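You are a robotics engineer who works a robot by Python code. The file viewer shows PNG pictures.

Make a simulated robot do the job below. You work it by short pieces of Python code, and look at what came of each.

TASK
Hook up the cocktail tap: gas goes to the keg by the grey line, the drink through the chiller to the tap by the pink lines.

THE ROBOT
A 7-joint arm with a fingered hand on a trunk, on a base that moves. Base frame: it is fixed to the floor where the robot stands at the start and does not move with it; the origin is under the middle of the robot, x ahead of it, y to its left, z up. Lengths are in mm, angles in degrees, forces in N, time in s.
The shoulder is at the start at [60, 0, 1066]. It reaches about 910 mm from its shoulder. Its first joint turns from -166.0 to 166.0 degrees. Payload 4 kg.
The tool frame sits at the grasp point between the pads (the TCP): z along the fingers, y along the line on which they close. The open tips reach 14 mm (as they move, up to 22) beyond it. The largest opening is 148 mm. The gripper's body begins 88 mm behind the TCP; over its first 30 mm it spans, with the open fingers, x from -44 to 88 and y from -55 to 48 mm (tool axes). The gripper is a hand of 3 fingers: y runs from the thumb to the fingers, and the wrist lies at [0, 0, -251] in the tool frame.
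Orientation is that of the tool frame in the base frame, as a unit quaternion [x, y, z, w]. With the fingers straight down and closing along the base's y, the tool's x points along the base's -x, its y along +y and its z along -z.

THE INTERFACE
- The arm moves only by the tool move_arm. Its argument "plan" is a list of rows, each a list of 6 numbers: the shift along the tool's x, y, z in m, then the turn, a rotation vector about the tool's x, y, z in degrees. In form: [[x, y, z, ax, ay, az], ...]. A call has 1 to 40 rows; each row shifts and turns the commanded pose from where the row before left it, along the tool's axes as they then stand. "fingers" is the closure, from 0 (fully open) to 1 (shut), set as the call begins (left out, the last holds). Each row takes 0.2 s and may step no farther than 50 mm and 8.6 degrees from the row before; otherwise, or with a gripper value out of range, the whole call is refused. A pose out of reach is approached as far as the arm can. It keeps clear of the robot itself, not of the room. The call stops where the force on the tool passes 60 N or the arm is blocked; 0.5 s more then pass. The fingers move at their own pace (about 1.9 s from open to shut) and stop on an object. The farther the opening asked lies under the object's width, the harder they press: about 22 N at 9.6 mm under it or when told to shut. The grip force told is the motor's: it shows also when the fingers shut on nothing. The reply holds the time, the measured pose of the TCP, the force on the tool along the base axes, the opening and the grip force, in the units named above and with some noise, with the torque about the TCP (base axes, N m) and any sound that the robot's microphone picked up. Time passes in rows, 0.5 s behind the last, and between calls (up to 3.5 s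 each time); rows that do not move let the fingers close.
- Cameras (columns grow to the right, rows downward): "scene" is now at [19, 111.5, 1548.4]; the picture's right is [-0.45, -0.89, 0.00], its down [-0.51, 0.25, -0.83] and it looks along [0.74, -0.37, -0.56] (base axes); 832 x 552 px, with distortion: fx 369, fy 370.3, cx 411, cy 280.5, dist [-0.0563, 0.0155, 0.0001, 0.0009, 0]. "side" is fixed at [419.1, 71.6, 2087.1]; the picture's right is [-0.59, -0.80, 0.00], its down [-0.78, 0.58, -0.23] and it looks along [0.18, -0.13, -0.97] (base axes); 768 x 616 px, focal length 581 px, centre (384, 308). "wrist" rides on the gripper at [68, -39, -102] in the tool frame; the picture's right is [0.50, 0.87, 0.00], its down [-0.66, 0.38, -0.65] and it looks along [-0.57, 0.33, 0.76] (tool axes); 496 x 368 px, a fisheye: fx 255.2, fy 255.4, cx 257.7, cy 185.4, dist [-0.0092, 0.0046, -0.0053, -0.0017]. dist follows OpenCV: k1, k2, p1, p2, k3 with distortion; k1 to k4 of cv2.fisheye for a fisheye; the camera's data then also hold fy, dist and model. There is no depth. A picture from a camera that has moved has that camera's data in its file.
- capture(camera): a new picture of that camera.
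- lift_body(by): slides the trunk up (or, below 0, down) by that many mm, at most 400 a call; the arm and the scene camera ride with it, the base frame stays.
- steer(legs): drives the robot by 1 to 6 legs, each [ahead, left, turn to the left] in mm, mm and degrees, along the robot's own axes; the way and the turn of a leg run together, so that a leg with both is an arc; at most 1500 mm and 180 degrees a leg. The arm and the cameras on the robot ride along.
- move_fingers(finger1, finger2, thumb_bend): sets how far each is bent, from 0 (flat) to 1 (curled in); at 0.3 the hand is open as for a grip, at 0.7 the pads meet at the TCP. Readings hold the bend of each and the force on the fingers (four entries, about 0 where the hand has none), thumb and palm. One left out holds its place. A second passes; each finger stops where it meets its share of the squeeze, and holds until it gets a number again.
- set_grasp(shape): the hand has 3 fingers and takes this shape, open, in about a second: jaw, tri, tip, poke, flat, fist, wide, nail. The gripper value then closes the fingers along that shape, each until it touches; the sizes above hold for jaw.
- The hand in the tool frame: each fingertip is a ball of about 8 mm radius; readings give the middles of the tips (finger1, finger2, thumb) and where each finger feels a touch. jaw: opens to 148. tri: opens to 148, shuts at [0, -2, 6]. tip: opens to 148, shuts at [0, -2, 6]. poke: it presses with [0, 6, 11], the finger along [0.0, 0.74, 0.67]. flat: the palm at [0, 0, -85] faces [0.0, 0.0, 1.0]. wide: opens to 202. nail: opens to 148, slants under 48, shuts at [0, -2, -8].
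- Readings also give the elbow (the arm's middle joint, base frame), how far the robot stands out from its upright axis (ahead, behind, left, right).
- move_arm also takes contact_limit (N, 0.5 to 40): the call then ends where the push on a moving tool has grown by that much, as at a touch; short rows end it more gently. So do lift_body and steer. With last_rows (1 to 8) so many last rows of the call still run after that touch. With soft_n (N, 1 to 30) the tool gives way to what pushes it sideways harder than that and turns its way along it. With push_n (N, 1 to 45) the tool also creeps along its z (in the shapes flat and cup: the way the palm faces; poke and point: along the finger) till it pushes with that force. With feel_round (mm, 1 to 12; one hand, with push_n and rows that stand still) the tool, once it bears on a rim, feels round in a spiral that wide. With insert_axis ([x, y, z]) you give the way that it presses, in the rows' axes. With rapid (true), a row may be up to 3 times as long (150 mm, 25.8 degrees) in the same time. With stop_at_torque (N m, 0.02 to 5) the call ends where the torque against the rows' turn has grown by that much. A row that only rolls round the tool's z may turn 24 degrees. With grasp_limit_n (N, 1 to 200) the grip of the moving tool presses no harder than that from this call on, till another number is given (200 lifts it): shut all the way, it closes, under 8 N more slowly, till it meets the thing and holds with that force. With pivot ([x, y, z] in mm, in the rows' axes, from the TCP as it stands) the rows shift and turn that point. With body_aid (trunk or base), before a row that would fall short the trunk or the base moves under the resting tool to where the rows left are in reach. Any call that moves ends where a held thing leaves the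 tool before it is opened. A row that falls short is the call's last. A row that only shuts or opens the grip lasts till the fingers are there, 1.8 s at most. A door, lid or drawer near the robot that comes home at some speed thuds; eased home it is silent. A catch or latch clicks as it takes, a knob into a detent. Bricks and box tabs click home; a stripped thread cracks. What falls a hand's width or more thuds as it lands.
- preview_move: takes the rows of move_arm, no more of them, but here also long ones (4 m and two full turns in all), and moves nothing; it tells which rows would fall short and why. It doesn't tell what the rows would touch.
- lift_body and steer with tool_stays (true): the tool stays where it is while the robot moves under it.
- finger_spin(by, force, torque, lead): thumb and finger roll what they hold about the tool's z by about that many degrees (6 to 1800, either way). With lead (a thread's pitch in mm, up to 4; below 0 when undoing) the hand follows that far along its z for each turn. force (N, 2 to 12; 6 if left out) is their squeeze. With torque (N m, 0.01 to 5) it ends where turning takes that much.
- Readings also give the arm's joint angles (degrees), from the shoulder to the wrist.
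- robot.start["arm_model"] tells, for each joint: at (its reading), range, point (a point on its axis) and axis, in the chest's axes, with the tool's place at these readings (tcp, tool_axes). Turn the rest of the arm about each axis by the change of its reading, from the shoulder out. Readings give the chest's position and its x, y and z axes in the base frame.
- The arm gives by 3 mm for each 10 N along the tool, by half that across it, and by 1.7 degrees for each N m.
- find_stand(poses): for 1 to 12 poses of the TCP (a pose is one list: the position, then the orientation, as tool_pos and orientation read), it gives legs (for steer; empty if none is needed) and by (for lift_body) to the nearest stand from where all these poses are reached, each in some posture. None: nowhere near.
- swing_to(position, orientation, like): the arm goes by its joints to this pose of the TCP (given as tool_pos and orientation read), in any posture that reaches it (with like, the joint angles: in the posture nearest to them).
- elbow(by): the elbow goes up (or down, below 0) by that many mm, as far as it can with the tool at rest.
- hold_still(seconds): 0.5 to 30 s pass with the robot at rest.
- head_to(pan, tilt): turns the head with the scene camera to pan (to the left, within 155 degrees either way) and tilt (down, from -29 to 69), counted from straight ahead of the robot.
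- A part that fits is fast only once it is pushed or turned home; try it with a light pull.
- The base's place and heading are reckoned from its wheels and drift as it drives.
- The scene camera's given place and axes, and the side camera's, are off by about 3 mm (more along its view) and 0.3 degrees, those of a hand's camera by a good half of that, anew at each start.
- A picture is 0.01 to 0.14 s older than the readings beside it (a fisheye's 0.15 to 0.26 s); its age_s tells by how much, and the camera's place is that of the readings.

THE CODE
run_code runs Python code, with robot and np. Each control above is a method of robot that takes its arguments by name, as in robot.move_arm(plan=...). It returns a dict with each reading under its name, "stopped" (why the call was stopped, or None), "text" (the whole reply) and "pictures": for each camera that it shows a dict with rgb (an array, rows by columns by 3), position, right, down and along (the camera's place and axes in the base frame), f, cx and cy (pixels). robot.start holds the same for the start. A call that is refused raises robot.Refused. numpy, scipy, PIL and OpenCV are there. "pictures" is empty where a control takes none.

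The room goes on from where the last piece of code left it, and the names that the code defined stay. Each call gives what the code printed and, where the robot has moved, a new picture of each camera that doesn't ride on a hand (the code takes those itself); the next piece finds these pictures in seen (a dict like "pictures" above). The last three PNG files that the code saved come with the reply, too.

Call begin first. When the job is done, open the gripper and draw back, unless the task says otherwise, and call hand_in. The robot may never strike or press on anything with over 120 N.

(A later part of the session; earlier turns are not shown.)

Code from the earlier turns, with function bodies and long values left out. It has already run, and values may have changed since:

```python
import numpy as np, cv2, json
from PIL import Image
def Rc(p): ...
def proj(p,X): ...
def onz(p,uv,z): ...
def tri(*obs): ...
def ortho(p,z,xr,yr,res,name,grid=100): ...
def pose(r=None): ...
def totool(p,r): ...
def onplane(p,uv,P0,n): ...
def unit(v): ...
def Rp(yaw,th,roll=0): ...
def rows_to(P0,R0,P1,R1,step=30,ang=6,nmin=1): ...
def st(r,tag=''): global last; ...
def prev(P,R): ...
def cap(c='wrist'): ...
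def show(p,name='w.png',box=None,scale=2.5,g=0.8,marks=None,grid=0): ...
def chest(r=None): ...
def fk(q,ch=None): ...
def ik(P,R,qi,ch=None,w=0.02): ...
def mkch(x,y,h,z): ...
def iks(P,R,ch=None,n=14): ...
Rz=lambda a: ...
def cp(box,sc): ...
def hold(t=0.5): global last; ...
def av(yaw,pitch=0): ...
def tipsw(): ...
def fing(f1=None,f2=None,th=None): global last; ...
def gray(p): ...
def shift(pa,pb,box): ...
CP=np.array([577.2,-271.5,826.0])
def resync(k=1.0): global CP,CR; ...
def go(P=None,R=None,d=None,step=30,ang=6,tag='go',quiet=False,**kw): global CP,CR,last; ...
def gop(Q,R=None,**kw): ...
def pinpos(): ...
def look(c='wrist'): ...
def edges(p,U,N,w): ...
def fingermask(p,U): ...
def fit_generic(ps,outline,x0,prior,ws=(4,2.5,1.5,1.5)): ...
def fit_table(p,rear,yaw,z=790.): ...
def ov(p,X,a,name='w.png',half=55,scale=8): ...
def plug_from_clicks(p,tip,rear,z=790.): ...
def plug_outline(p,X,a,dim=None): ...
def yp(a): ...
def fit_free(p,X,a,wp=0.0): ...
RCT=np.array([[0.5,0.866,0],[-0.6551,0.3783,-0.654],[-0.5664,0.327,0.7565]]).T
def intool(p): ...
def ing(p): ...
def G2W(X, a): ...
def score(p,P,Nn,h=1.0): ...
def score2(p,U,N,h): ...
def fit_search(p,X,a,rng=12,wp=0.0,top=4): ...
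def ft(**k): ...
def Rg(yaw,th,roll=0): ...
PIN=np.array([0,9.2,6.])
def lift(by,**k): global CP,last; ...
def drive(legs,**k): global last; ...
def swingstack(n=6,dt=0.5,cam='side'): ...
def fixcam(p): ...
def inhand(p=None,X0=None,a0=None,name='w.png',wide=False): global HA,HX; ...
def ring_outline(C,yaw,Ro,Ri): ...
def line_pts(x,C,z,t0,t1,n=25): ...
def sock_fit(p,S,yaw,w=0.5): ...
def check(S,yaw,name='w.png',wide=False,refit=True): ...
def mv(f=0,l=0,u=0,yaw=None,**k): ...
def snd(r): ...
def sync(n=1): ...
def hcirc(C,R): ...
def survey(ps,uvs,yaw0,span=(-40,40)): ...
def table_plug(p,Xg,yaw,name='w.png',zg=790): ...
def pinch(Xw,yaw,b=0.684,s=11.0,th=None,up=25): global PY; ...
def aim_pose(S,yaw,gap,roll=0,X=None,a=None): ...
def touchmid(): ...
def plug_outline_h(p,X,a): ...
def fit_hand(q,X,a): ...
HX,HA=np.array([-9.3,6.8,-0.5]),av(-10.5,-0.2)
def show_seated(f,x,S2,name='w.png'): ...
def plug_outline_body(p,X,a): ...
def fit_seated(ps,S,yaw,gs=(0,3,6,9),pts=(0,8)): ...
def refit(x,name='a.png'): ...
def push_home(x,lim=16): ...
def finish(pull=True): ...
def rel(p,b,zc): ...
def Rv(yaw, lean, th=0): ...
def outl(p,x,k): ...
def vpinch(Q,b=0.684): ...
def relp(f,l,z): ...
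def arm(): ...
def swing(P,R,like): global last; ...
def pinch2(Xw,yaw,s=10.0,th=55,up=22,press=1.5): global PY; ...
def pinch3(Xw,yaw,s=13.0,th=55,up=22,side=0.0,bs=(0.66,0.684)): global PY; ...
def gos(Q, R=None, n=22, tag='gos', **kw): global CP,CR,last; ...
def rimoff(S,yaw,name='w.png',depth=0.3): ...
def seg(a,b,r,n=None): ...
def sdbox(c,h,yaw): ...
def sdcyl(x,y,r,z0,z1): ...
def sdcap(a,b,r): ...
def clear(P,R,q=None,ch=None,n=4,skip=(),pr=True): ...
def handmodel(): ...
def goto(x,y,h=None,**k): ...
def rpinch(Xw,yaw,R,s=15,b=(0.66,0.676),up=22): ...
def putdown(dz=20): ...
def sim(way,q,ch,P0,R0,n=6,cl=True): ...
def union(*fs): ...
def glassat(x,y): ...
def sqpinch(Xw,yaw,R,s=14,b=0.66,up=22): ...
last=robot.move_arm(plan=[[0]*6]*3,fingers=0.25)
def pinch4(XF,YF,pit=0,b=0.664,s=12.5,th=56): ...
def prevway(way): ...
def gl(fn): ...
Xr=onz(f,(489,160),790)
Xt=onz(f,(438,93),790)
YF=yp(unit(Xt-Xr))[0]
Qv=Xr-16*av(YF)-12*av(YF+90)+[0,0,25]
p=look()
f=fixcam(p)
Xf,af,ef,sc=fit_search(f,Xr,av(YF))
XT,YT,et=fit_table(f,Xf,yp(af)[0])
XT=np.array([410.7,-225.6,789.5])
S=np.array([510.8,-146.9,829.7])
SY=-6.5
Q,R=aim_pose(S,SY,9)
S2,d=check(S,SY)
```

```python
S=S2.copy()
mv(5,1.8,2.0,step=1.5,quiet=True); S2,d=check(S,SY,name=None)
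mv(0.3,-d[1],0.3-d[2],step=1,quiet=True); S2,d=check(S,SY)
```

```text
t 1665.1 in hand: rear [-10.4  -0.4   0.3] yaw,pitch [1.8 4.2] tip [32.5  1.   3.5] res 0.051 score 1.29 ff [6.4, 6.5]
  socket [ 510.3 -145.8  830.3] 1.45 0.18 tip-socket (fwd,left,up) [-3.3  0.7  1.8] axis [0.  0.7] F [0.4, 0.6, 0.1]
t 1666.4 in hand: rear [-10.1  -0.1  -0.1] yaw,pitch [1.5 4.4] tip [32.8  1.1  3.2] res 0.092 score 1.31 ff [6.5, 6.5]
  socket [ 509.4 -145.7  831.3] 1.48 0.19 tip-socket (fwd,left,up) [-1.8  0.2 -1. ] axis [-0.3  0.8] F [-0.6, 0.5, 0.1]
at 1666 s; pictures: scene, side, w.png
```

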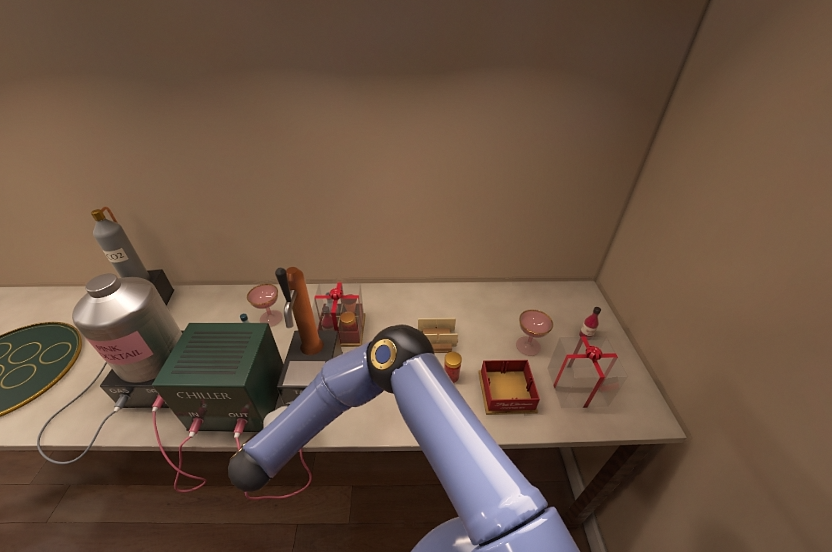

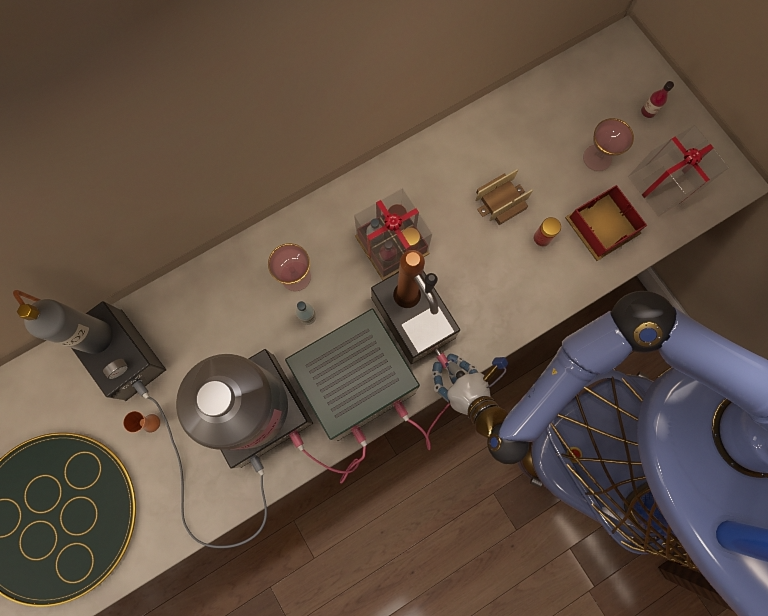

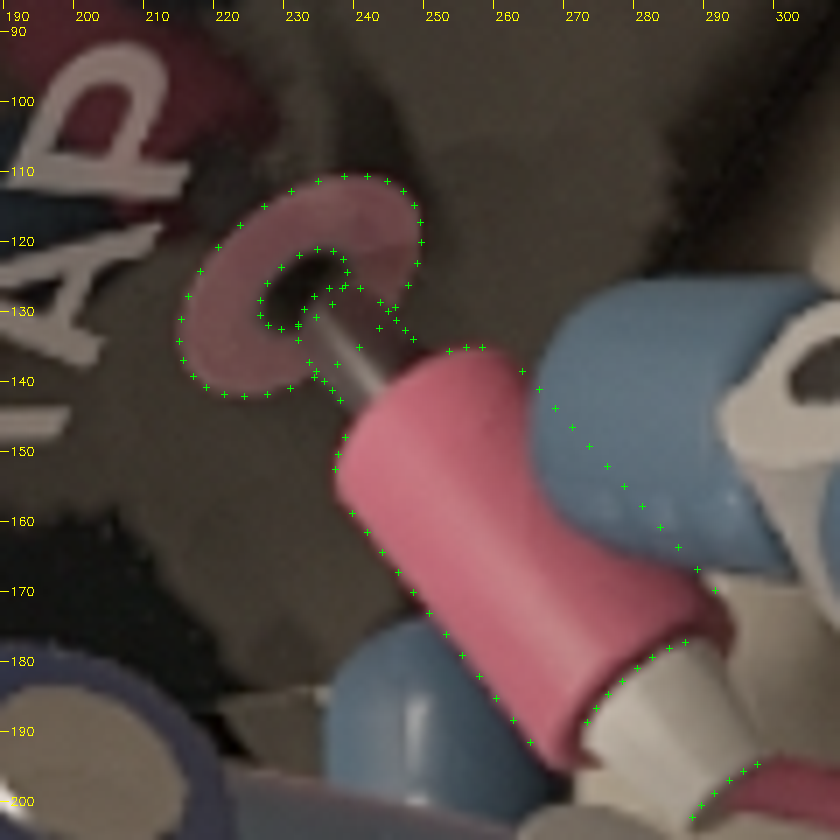

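```python
def stat(name=None):
    p=look(); f=fixcam(p); S2,sc,e=sock_fit(p,S,SY); xx=fit_seated([f],S2,SY,gs=(5,8,11),pts=(0,5))
    Rt=Rc(p)@RCT.T; Qp=CP+Rt@PIN; rel=(xx[:3]-Qp)@Rz(SY)
    hold(0.8)
    print('   rear-pin',rel,'pin-socket',(Qp-S2)@Rz(SY),'F',np.array(last['mean force'] if 'mean force' in last else last['force'])@Rz(SY),'ff',last['finger forces'][:2],'tips',last['fingertips'][:2])
    if name: show_seated(f,xx,S2,name)
    return xx,S2,p
mv(0,0,0.9,step=1,quiet=True)
P0=CP.copy()
r=mv(9.5,0,0,step=0.5,contact_limit=3); print((CP-P0)@Rz(SY)); snd(r)
xx,S2,pA=stat('a.png')
```

```text
go P [481.9, -143.8, 839.7] err [-0.7 -1.2 -1.3] [-0.1 -0.2 -0.1] F [-1.4, 1.0, 0.1] ff [6.6, 6.5, 0.1, 0.0, 0.1, 0.0] stop stopped in row 20: the force on the tool changed by as much as was asked; the commanded pose now lies on the row's line, as far along as the tool got
[ 9.  -1.3 -1.3]
front-socket [-10.4  -0.3  -0. ] axis [-1.   3.9] 1.39 0.04
   rear-pin [-10.    0.8  -0.8] pin-socket [-30.3  -0.6  -1.3] F [-1.2 -0.3  0.4] ff [6.7, 6.5] tips [[14.9, 6.1, 6.8], [-14.1, 6.4, 6.4]]
at 1673 s; pictures: scene, side, a.png
```

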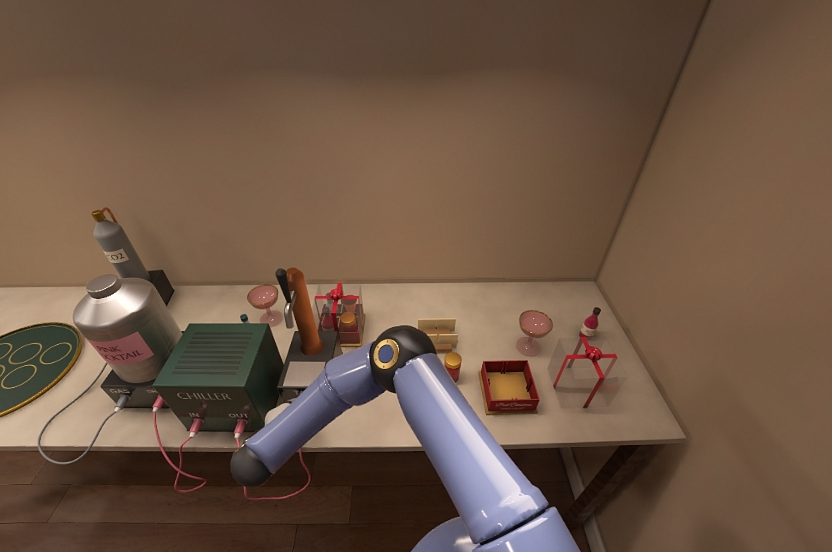

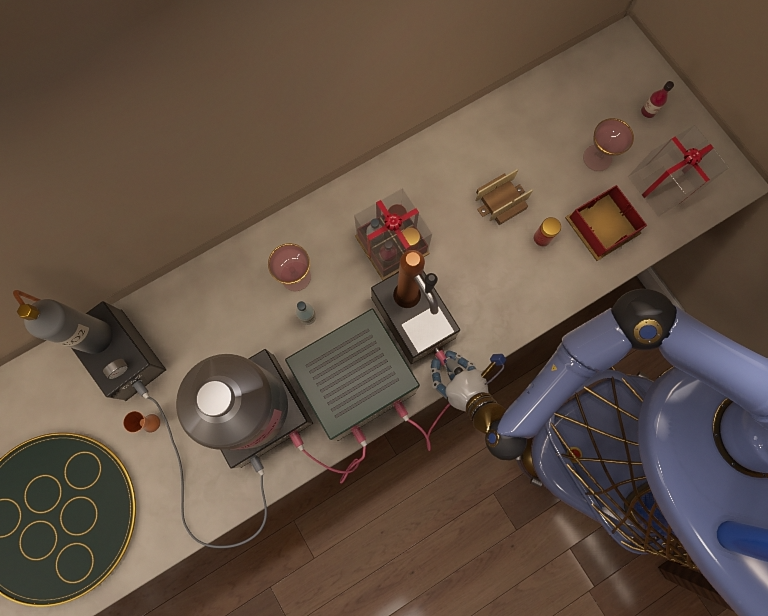

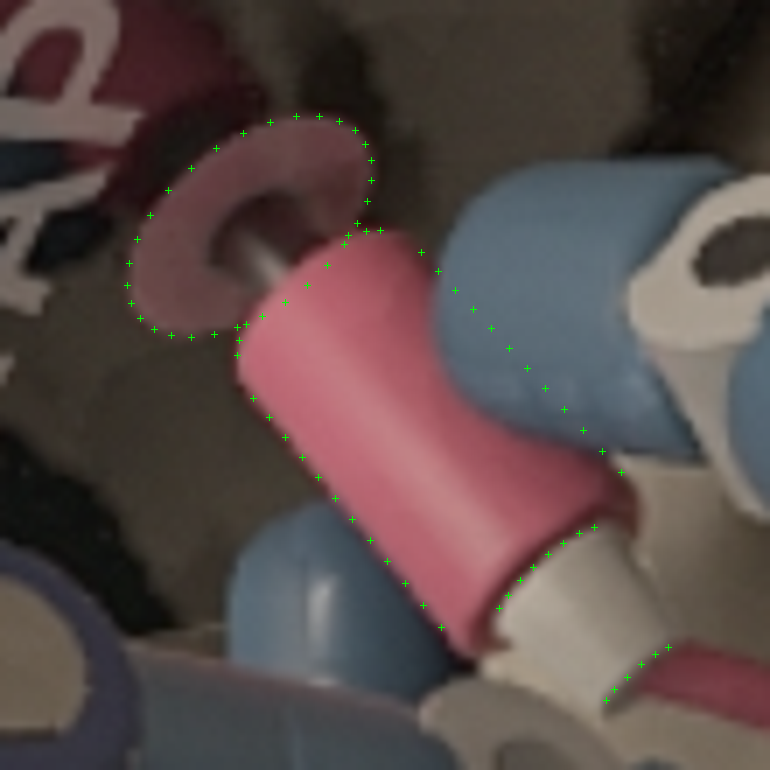

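```python
mv(0,0.4,1.7,step=0.6,quiet=True); xx,S2,pB=stat()
mv(1.5,0,0.3,step=0.4,quiet=True); xx,S2,pC=stat('a.png')
Image.fromarray(np.hstack([show(p_,None,box=(210,100,320,215),scale=4.5) for p_ in (pA,pB,pC)])).save('w.png')
```

```text
front-socket [-9.9  0.3  0.1] axis [-1.2 -0. ] 1.39 0.02
   rear-pin [-9.9  0.9 -0.2] pin-socket [-29.9   0.    0.3] F [-0.5 -0.5 -0.5] ff [6.7, 6.4] tips [[14.9, 6.1, 6.8], [-14.1, 6.4, 6.4]]
front-socket [-9.6  0.5 -0.1] axis [-2.   0.9] 1.39 0.04
   rear-pin [-9.9  1.4 -0.9] pin-socket [-29.7   0.2   0.3] F [-2.4 -0.   0.2] ff [6.7, 6.5] tips [[14.9, 6.1, 6.8], [-14.1, 6.4, 6.4]]
at 1677 s; pictures: scene, side, a.png, w.png
```

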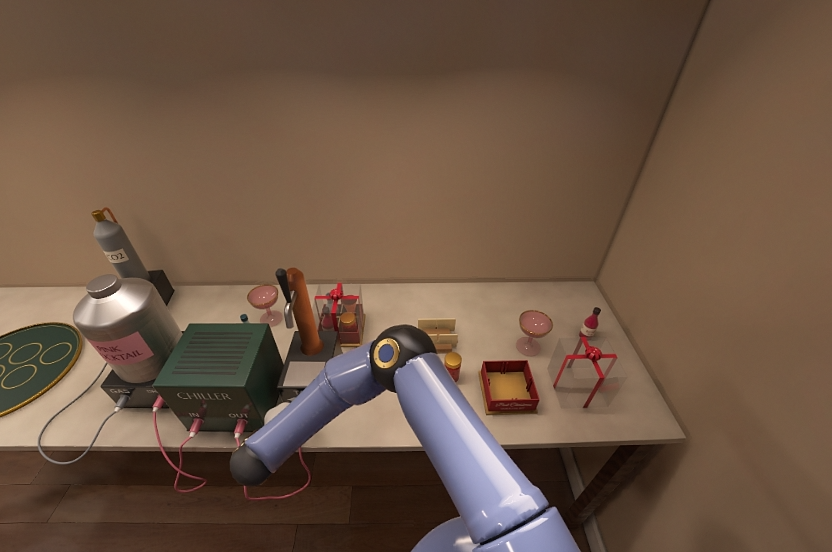

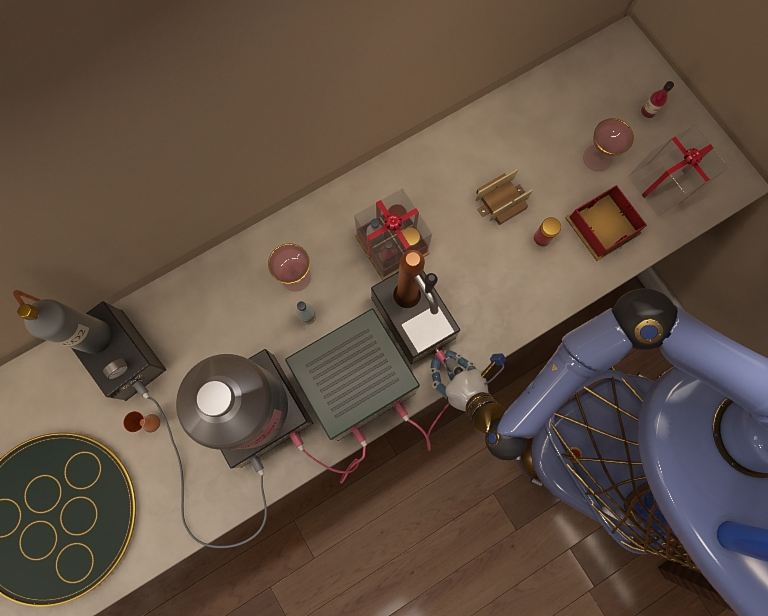

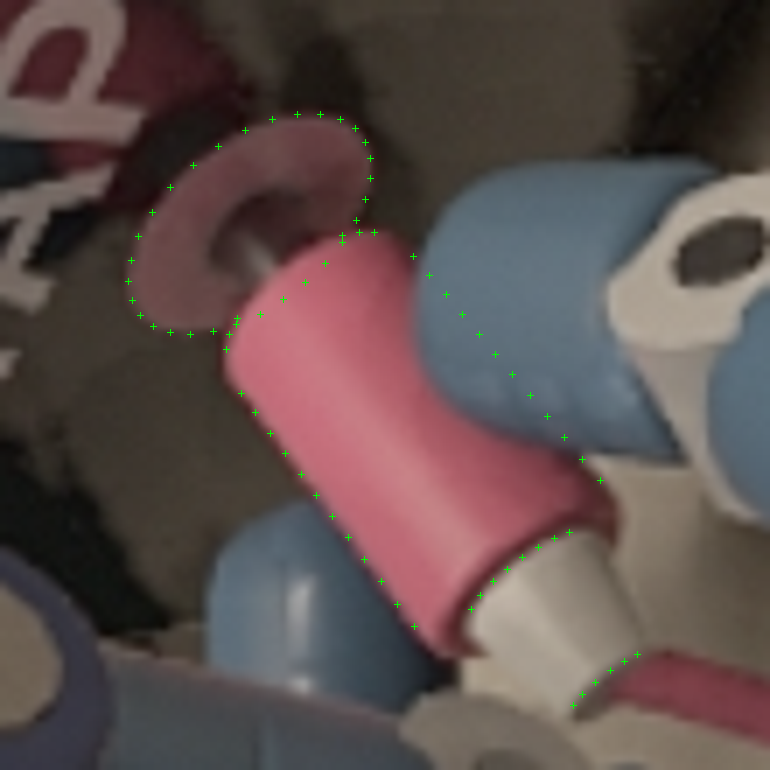

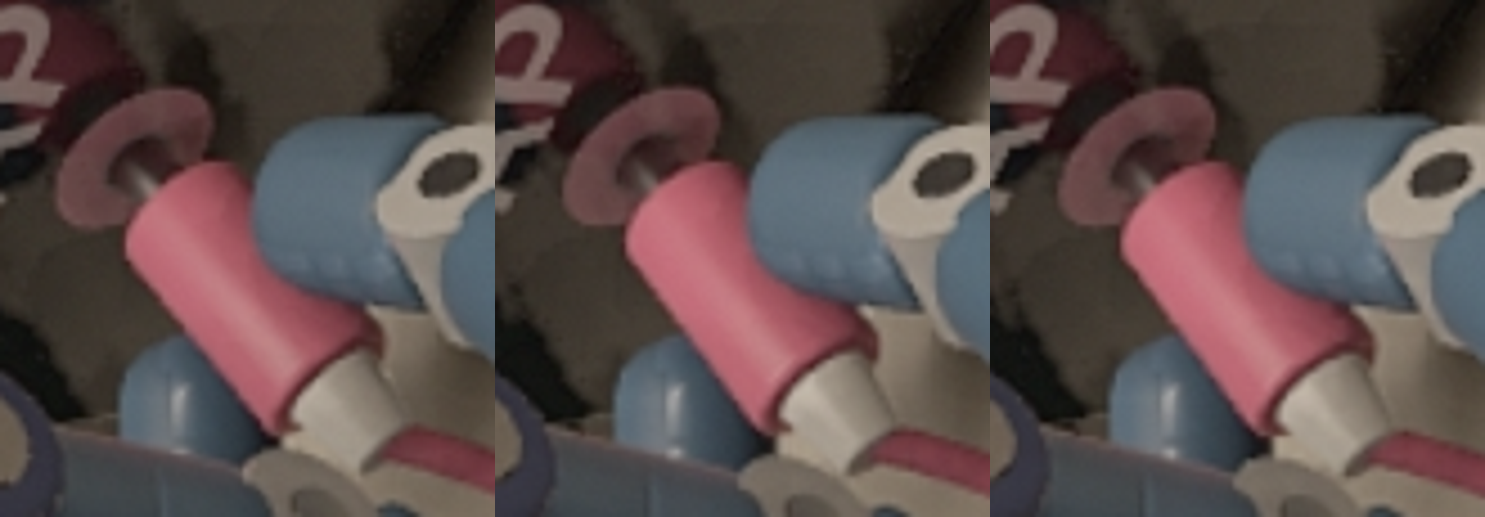

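```python
pics=[]
for i_ in range(3):
    mv(1.2,-0.1,0.3,step=0.4,quiet=True); xx,S2,pC=stat(); pics.append(pC)
    rel=(xx[:3]-(CP+Rc(pC)@RCT.T@PIN))@Rz(SY)
    if rel[0]<-12 or min(last['finger forces'][:2])<5: break
Image.fromarray(np.hstack([show(p_,None,box=(210,100,320,215),scale=4.5) for p_ in pics])).save('w.png')
```

```text
front-socket [-8.6  0.7 -0.4] axis [-1.8  0.9] 1.38 0.07
   rear-pin [-10.3   1.2  -0.9] pin-socket [-28.3   0.4   0.1] F [-3.7  0.2  0. ] ff [6.7, 6.7] tips [[14.9, 6.3, 5.8], [-14.1, 6.4, 6.4]]
front-socket [-7.9  1.1 -0.9] axis [-0.8 -1. ] 1.39 0.06
   rear-pin [-11.2   0.5  -0.3] pin-socket [-26.6   0.9  -0.1] F [-4.9 -0.   0.2] ff [6.8, 6.8] tips [[14.9, 6.3, 5.8], [-13.8, 8.7, 5.8]]
front-socket [-9.7 -0.  -0. ] axis [-1.9  2.5] 1.39 0.04
   rear-pin [-13.9   1.3  -2.8] pin-socket [-25.8  -0.3   1.5] F [-1.7  0.2 -1. ] ff [4.3, 4.1] tips [[14.2, 7.8, 5.5], [-15.2, 7.3, 5.4]]
at 1684 s; pictures: scene, side, w.png
```

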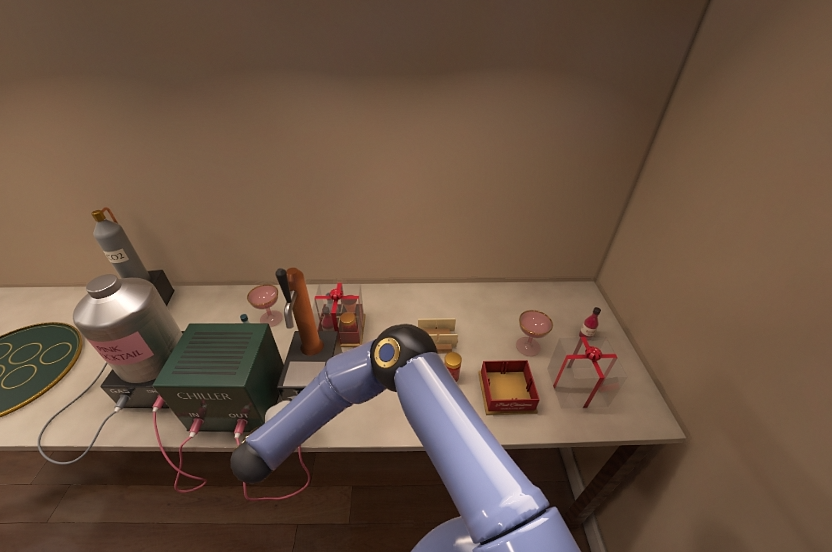

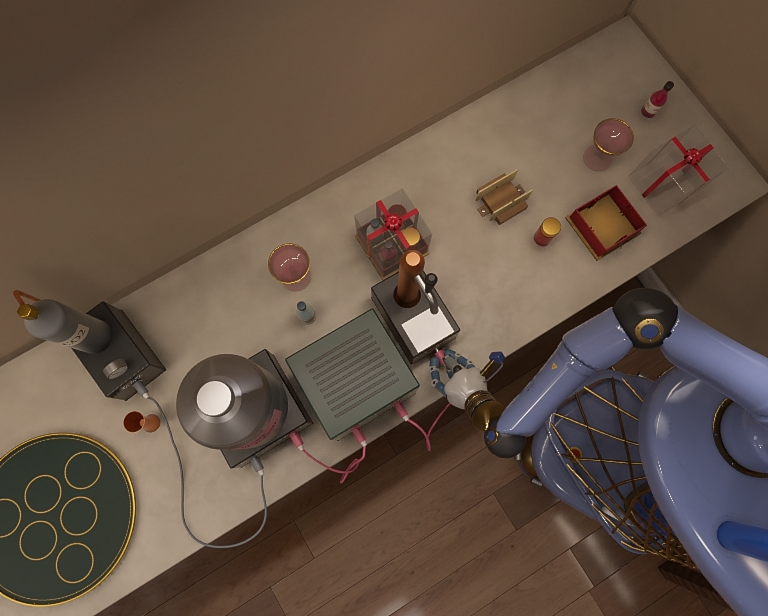

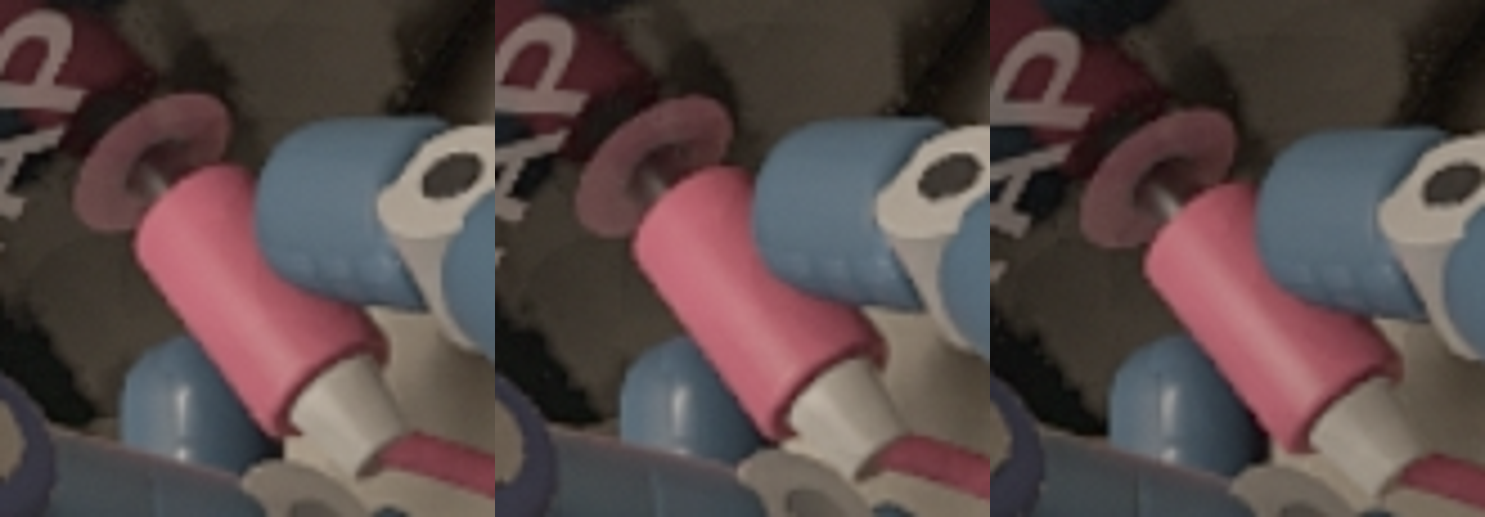

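```python
mv(-0.3,0,-1.6,step=0.4,quiet=True); xx,S2,pA=stat()
fing(0.648,0.648,None); pB=look()
fing(0.615,0.615,None); xx,S2,pC=stat()
Image.fromarray(np.hstack([show(p_,None,box=(210,100,320,215),scale=4.5) for p_ in (pA,pB,pC)])).save('w.png'); print(xx,S2)
```

```text
front-socket [-10.   -0.4  -0.4] axis [-1.1  6.2] 1.35 0.02
   rear-pin [-14.7   0.3  -4.2] pin-socket [-25.2  -0.1   0.5] F [-0.6 -0.  -0. ] ff [4.2, 4.6] tips [[15.0, 7.6, 5.7], [-13.6, 7.9, 6.5]]
fing [0.64, 0.64, 1.0] [[16.6, 10.2, 6.1], [-16.8, 9.7, 7.3], [-0.1, 28.4, -37.6]] ff [0.2, 0.0, 0.0, 0.0, 0.0, 0.0] grip 0.0 F [0.4, -0.4, 0.5]
fing [0.61, 0.61, 0.99] [[22.8, 12.8, 5.8], [-20.4, 11.9, 6.1], [-0.1, 28.4, -37.6]] ff [0.0, 0.0, 0.1, 0.1, 0.0, 0.0] grip 0.0 F [-0.2, -0.3, -1.3]
front-socket [-10.6  -0.7  -0.1] axis [-0.8  5.8] 1.6 0.13
   rear-pin [-15.2  -0.2  -3.5] pin-socket [-25.2  -0.2   0.4] F [0.  0.1 0.1] ff [0.0, 0.1] tips [[22.8, 12.8, 5.8], [-20.4, 11.9, 6.1]]
[ 470.5 -142.6  826.6   -7.3    5.8] [ 510.7 -146.8  829.7]
at 1692 s; pictures: scene, side, w.png
```

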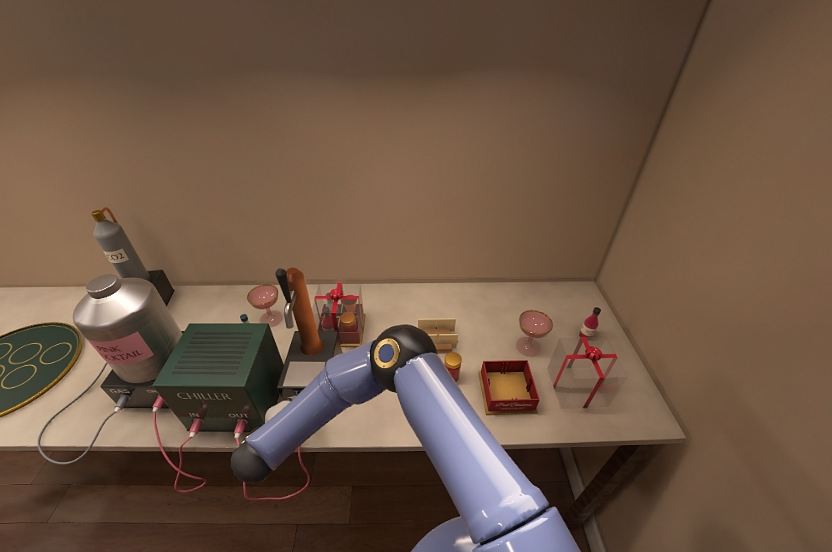

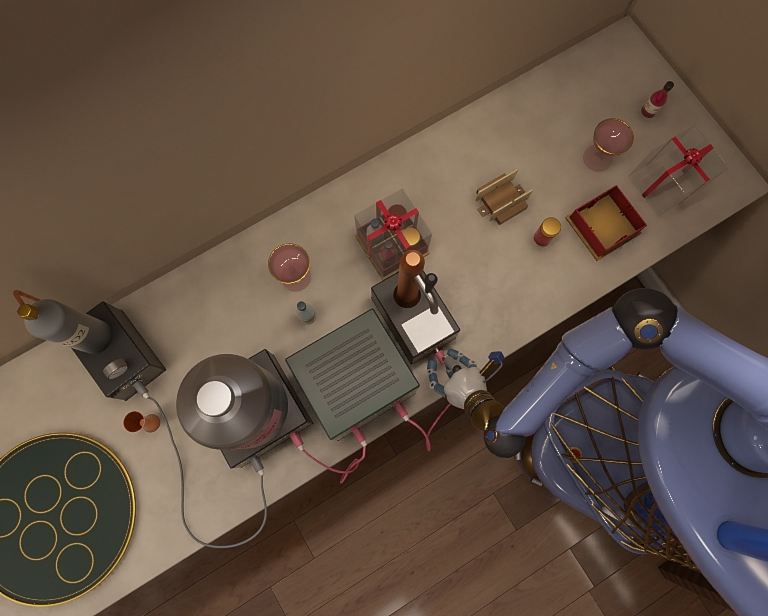

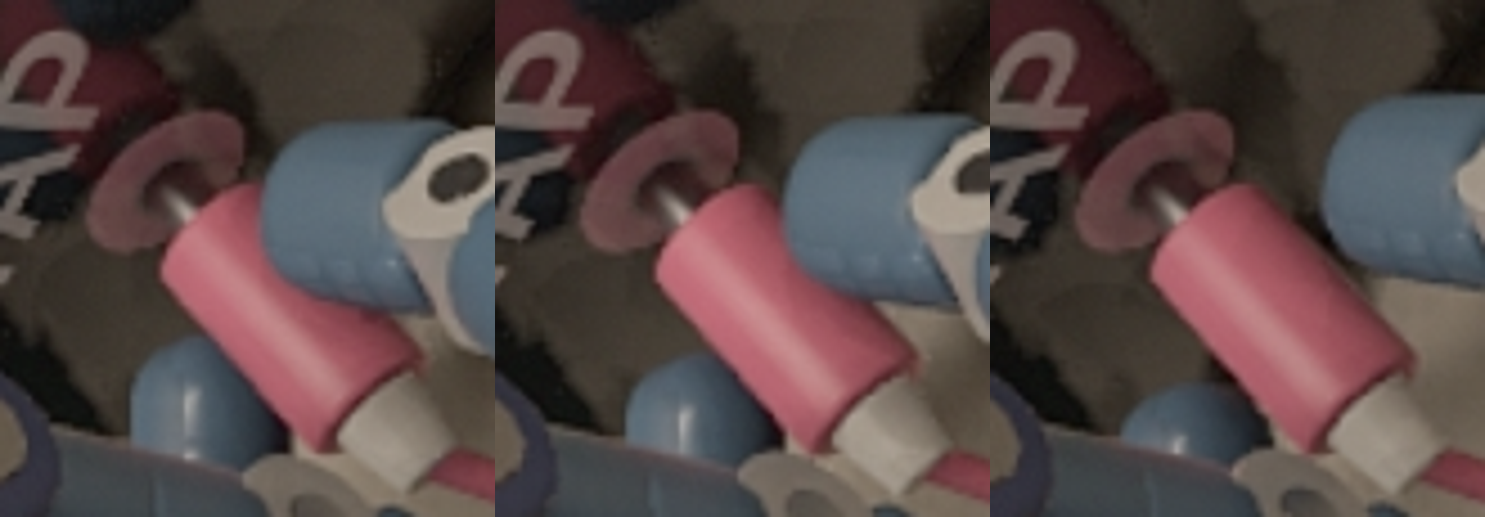

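```python
gop(xx[:3]-10*av(SY)+[0,0,2.5],Rp(SY,56),step=3,ang=2.5,contact_limit=3); print(last['joint angles'])
xx,S2,pA=stat('a.png'); print(xx,S2)
gap_=((xx[:3]+30*av(xx[3],xx[4])-S2)@Rz(SY))
if -12.5<gap_[0]<-7 and abs(gap_[1])<2 and abs(gap_[2])<2: push_home(xx,lim=20)
```

```text
go P [461.2, -141.1, 839.5] err [ 0.4  0.3 -0.6] [ 0.  -0.  -0.3] F [0.0, 0.1, -0.4] ff [0.0, 0.0, 0.0, 0.1, 0.1, 0.1] stop None
[-26.9, 77.9, 49.1, 100.0, -128.9, 85.9, -40.6]
front-socket [-10.9  -0.7   0. ] axis [0.5 4.3] 1.65 0.02
   rear-pin [8.5 0.  0. ] pin-socket [-49.3  -1.   -2.3] F [0.1 0.3 0.1] ff [0.1, 0.1] tips [[22.8, 12.8, 5.8], [-20.4, 11.9, 6.1]]
[ 469.  -142.3  829.1   -6.     4.3] [ 509.7 -146.   831.3]
fing [0.69, 0.69, 1.0] [[8.7, 3.4, 6.7], [-8.4, 4.2, 7.3], [0.2, 28.1, -39.5]] ff [9.4, 9.7, 0.1, 0.0, 0.0, 0.1] grip 9.9 F [-2.8, 0.3, -0.6]
[[6.6, 6.9, 14.9], [-5.3, 7.0, 15.1], None]
go P [466.7, -141.6, 844.8] err [-8.4  1.4  2.2] [ 0.   0.5 -0.2] F [-14.4, -0.3, 1.8] ff [14.6, 10.7, 0.0, 0.0, 0.0, 0.0] stop None
[7.5 0.5 3.7]
[[8.9, 6.3, 7.1], [-10.9, 5.6, 6.6], [0.5, 27.3, -38.7]] [[7.9, 7.5, 16.8], [-7.3, 8.5, 16.3], None]
[-15.3, 0.6, 1.4]
at 1704 s; pictures: scene, side, a.png, w.png
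```

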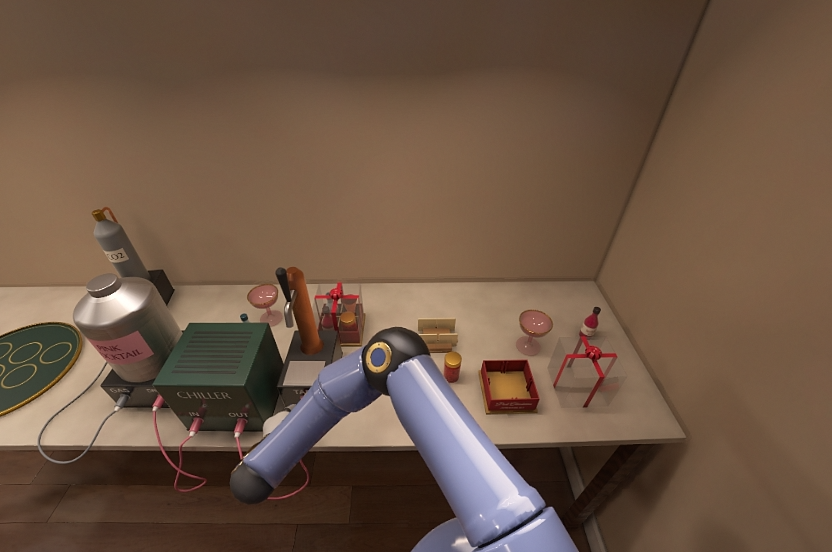

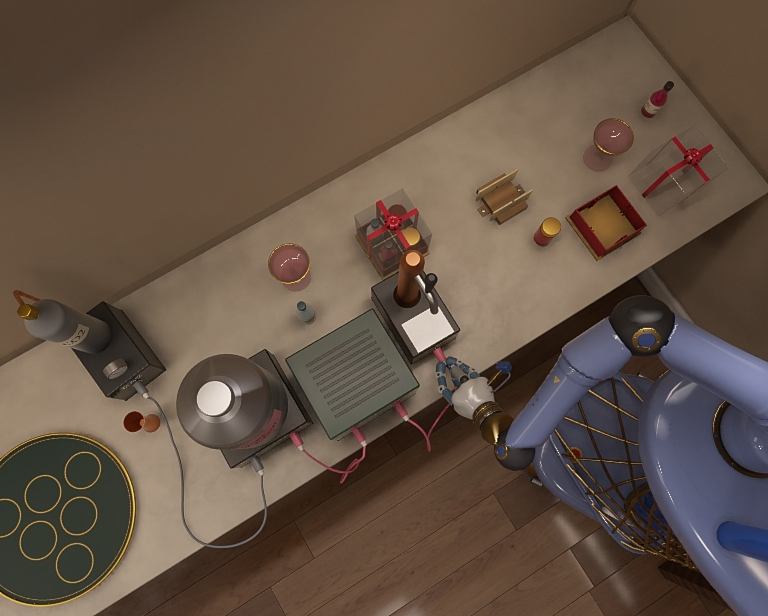

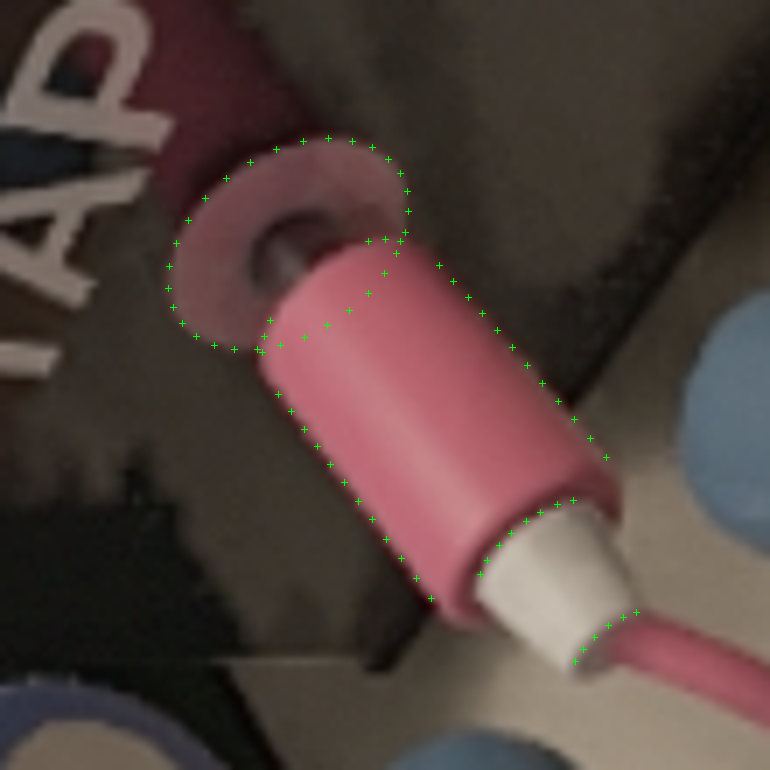

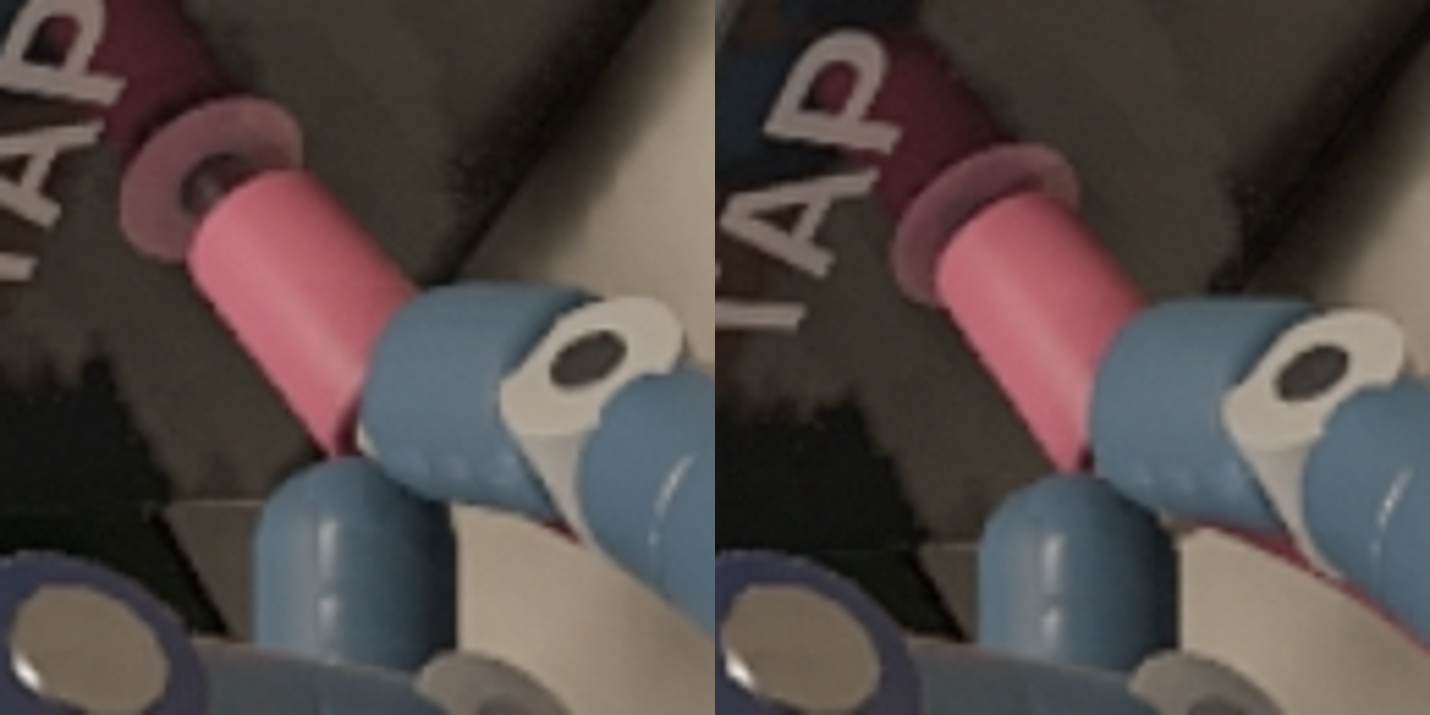

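```python
xx,S2,pA=stat('a.png'); print(xx,S2,last.get('touch'),last['tool_pos'],last['bend'])
```

```text
front-socket [-3.  -0.4  1. ] axis [-10.   15.5] 1.02 0.12
   rear-pin [ 12.1   5.  -10.3] pin-socket [-43.5  -0.3   3.3] F [-15.3  -1.8   2. ] ff [14.5, 11.0] tips [[8.0, 5.0, 8.1], [-10.0, 4.7, 7.4]]
[ 479.  -138.   823.5  -16.5   15.5] [ 509.7 -146.2  830.5] [[6.7, 5.7, 15.9], [-7.9, 9.0, 15.7], None] [466.6, -141.4, 844.5] [0.69, 0.68, 1.0]
at 1705 s; pictures: scene, side, a.png
```

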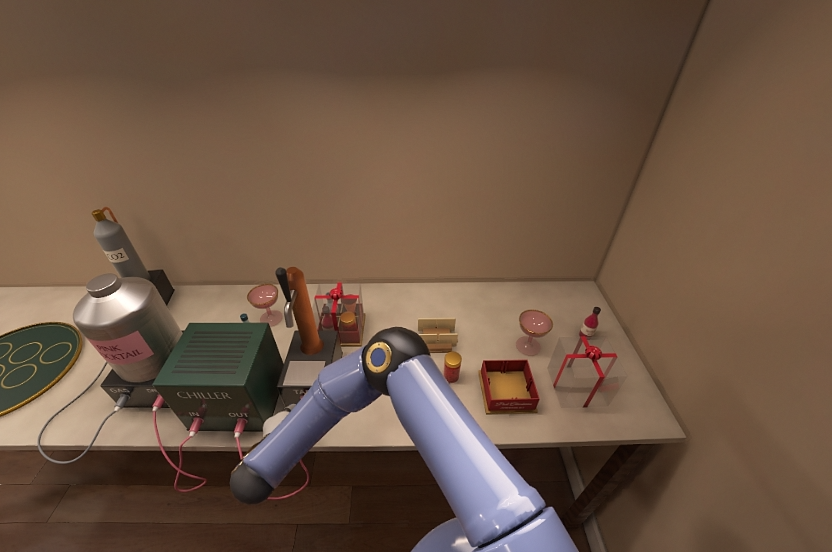

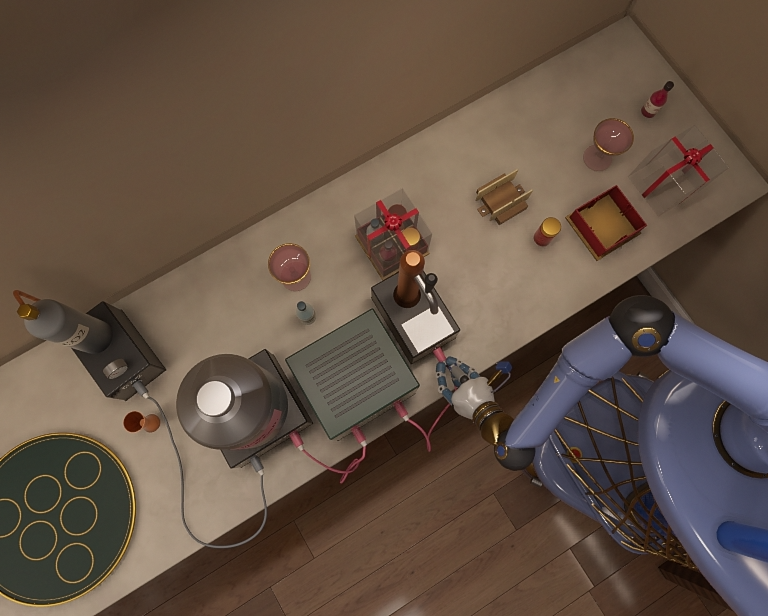

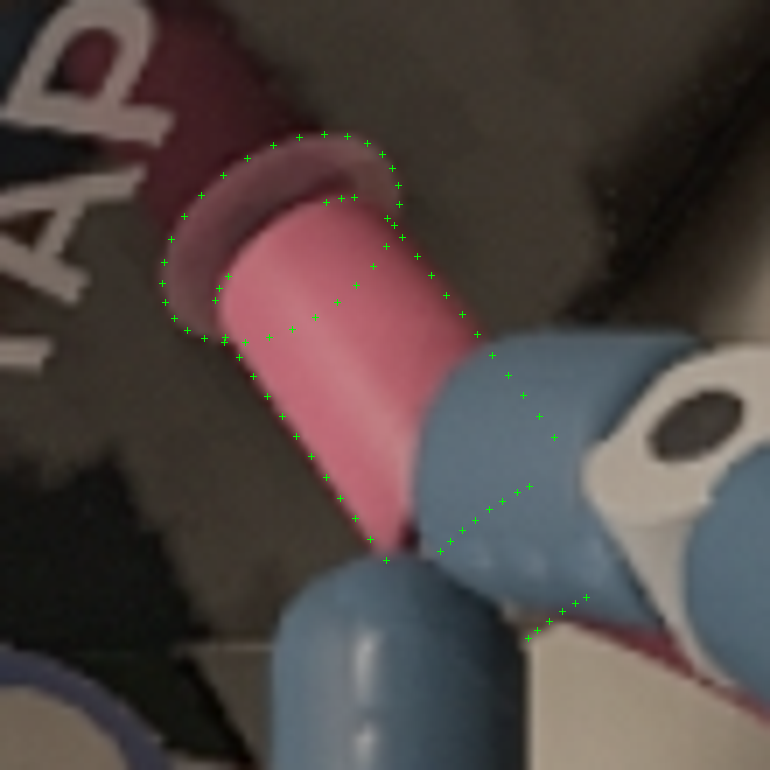

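```python
P0=CP.copy()
r=mv(9,0,-2.0,step=0.5,contact_limit=10); print((CP-P0)@Rz(SY)); snd(r); print(last['fingertips'],last.get('touch'))
pB=look(); print(last['force'],last['tool_pos']); snd(last)
Image.fromarray(np.hstack([show(p_,None,box=(200,90,330,220),scale=5.5) for p_ in (pA,pB)])).save('w.png')
```

```text
go P [469.7, -142.1, 842.8] err [-5.9  0.5  0. ] [0.2 0.2 0.1] F [-6.2, 0.7, 0.3] ff [9.7, 8.8, 0.0, 0.0, 0.1, 0.0] stop stopped in row 19: the force on the tool changed by as much as was asked; the commanded pose now lies on the row's line, as far along as the tool got
[ 3.  -0.2 -2. ]
SOUND ['heard: snap']
[[9.1, 2.7, 6.6], [-9.7, 3.5, 5.6], [0.1, 28.0, -41.4]] [[6.4, 6.1, 15.0], [-5.9, 5.8, 15.4], None]
[-3.8, -0.3, 0.2] [469.6, -142.1, 843.0]
at 1710 s; pictures: scene, side, w.png
```

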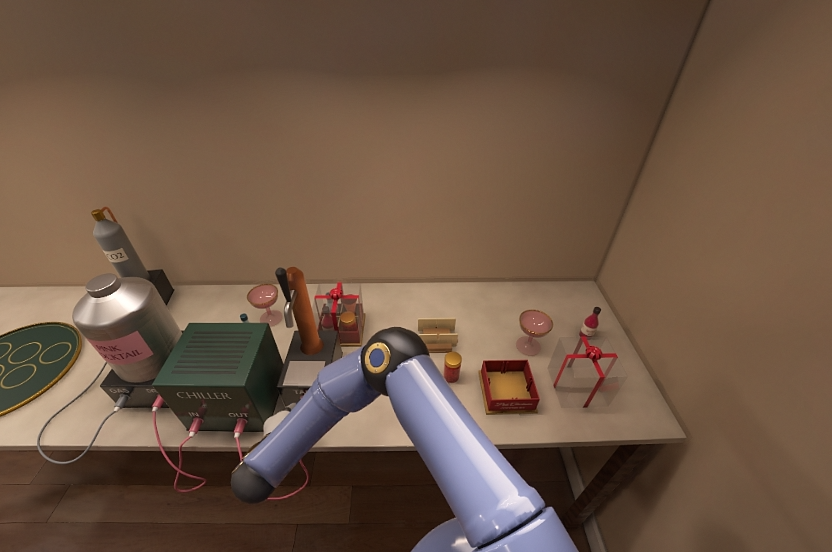

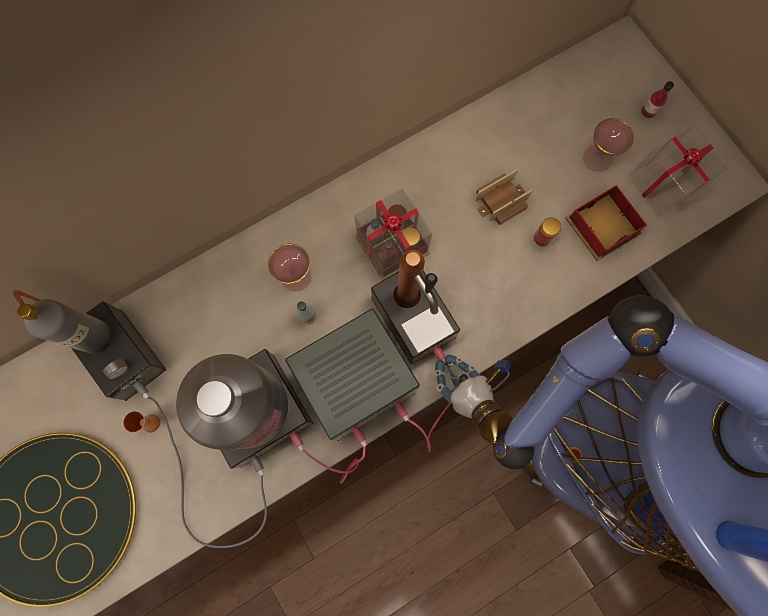

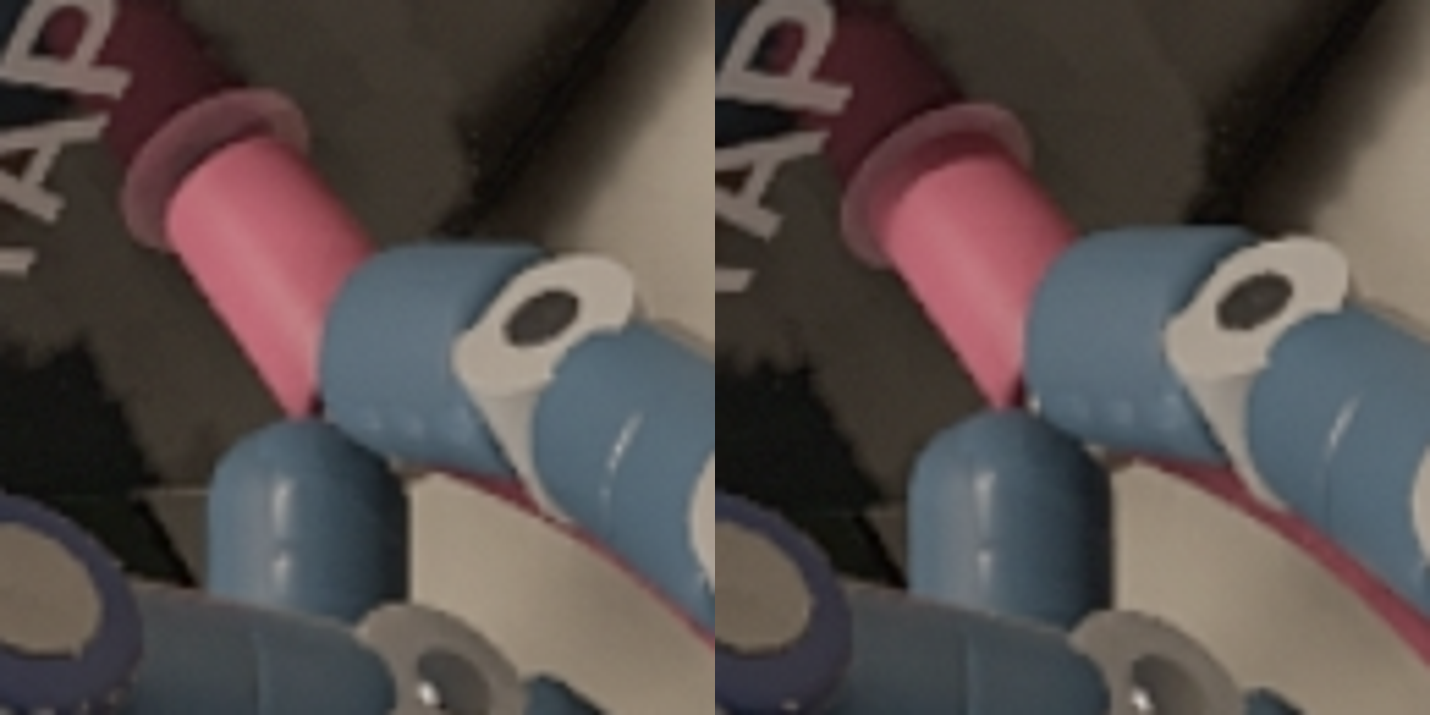

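```python
mv(-1.0,0,0,step=1,quiet=True); fing(0.6,0.6,None); hold(); resync()
xx,S2,pA=stat(); print(xx,S2)
gop(S2-21*av(SY)+[0,0,-0.5],step=3,quiet=True,contact_limit=3)
fing(0.664,0.664,None); hold(1); F0=np.array(last['force'])
r=mv(-2.5,step=0.5); hold(1); print('pull',(np.array(last['force']))@Rz(SY),'before',F0@Rz(SY)); snd(r); snd(last)
mv(2,step=0.5,quiet=True); fing(0.6,0.6,None)
mv(-26,0,14,step=6,quiet=True); sync()
xx,S2=refit(None,'w.png')
```

```text
fing [0.6, 0.6, 1.0] [[23.1, 13.2, 5.9], [-23.1, 13.4, 6.3], [-0.3, 27.8, -38.5]] ff [0.0, 0.1, 0.0, 0.0, 0.0, 0.1] grip 0.1 F [0.0, 0.1, -0.4]
front-socket [-5.8 -0.9  1.4] axis [-0.6  3. ] 1.23 0.09
   rear-pin [ 2.2  0.2 -1. ] pin-socket [-37.9  -0.8   0.8] F [-0.2 -0.1  0.2] ff [0.0, 0.0] tips [[23.1, 13.2, 5.9], [-23.1, 13.4, 6.3]]
[ 474.7 -141.7  830.7   -7.1    3. ] [ 510.3 -145.2  830.9]
fing [0.66, 0.65, 0.99] [[13.8, 7.8, 5.8], [-15.0, 6.8, 5.9], [-0.3, 27.8, -38.5]] ff [6.8, 7.1, 0.1, 0.1, 0.0, 0.0] grip 7.5 F [-0.9, 1.2, 0.2]
go P [488.6, -144.0, 840.5] err [ 1.5 -1.5 -0.9] [-0.1 -0.1 -0. ] F [2.3, 1.1, 0.5] ff [5.7, 6.9, 0.0, 0.0, 0.0, 0.1] stop None
pull [ 3.1  1.2 -0.1] before [-1.7 -0.2 -0.5]
fing [0.6, 0.6, 1.0] [[22.8, 13.0, 6.4], [-23.3, 14.3, 6.9], [-0.3, 27.8, -38.5]] ff [0.1, 0.1, 0.0, 0.1, 0.0, 0.0] grip 0.1 F [0.0, 0.3, -0.1]
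front-socket [-3.   1.3 -1.2] axis [ 5.6 -8.7] 1.61 0.21
at 1727 s; pictures: scene, side, w.png
```

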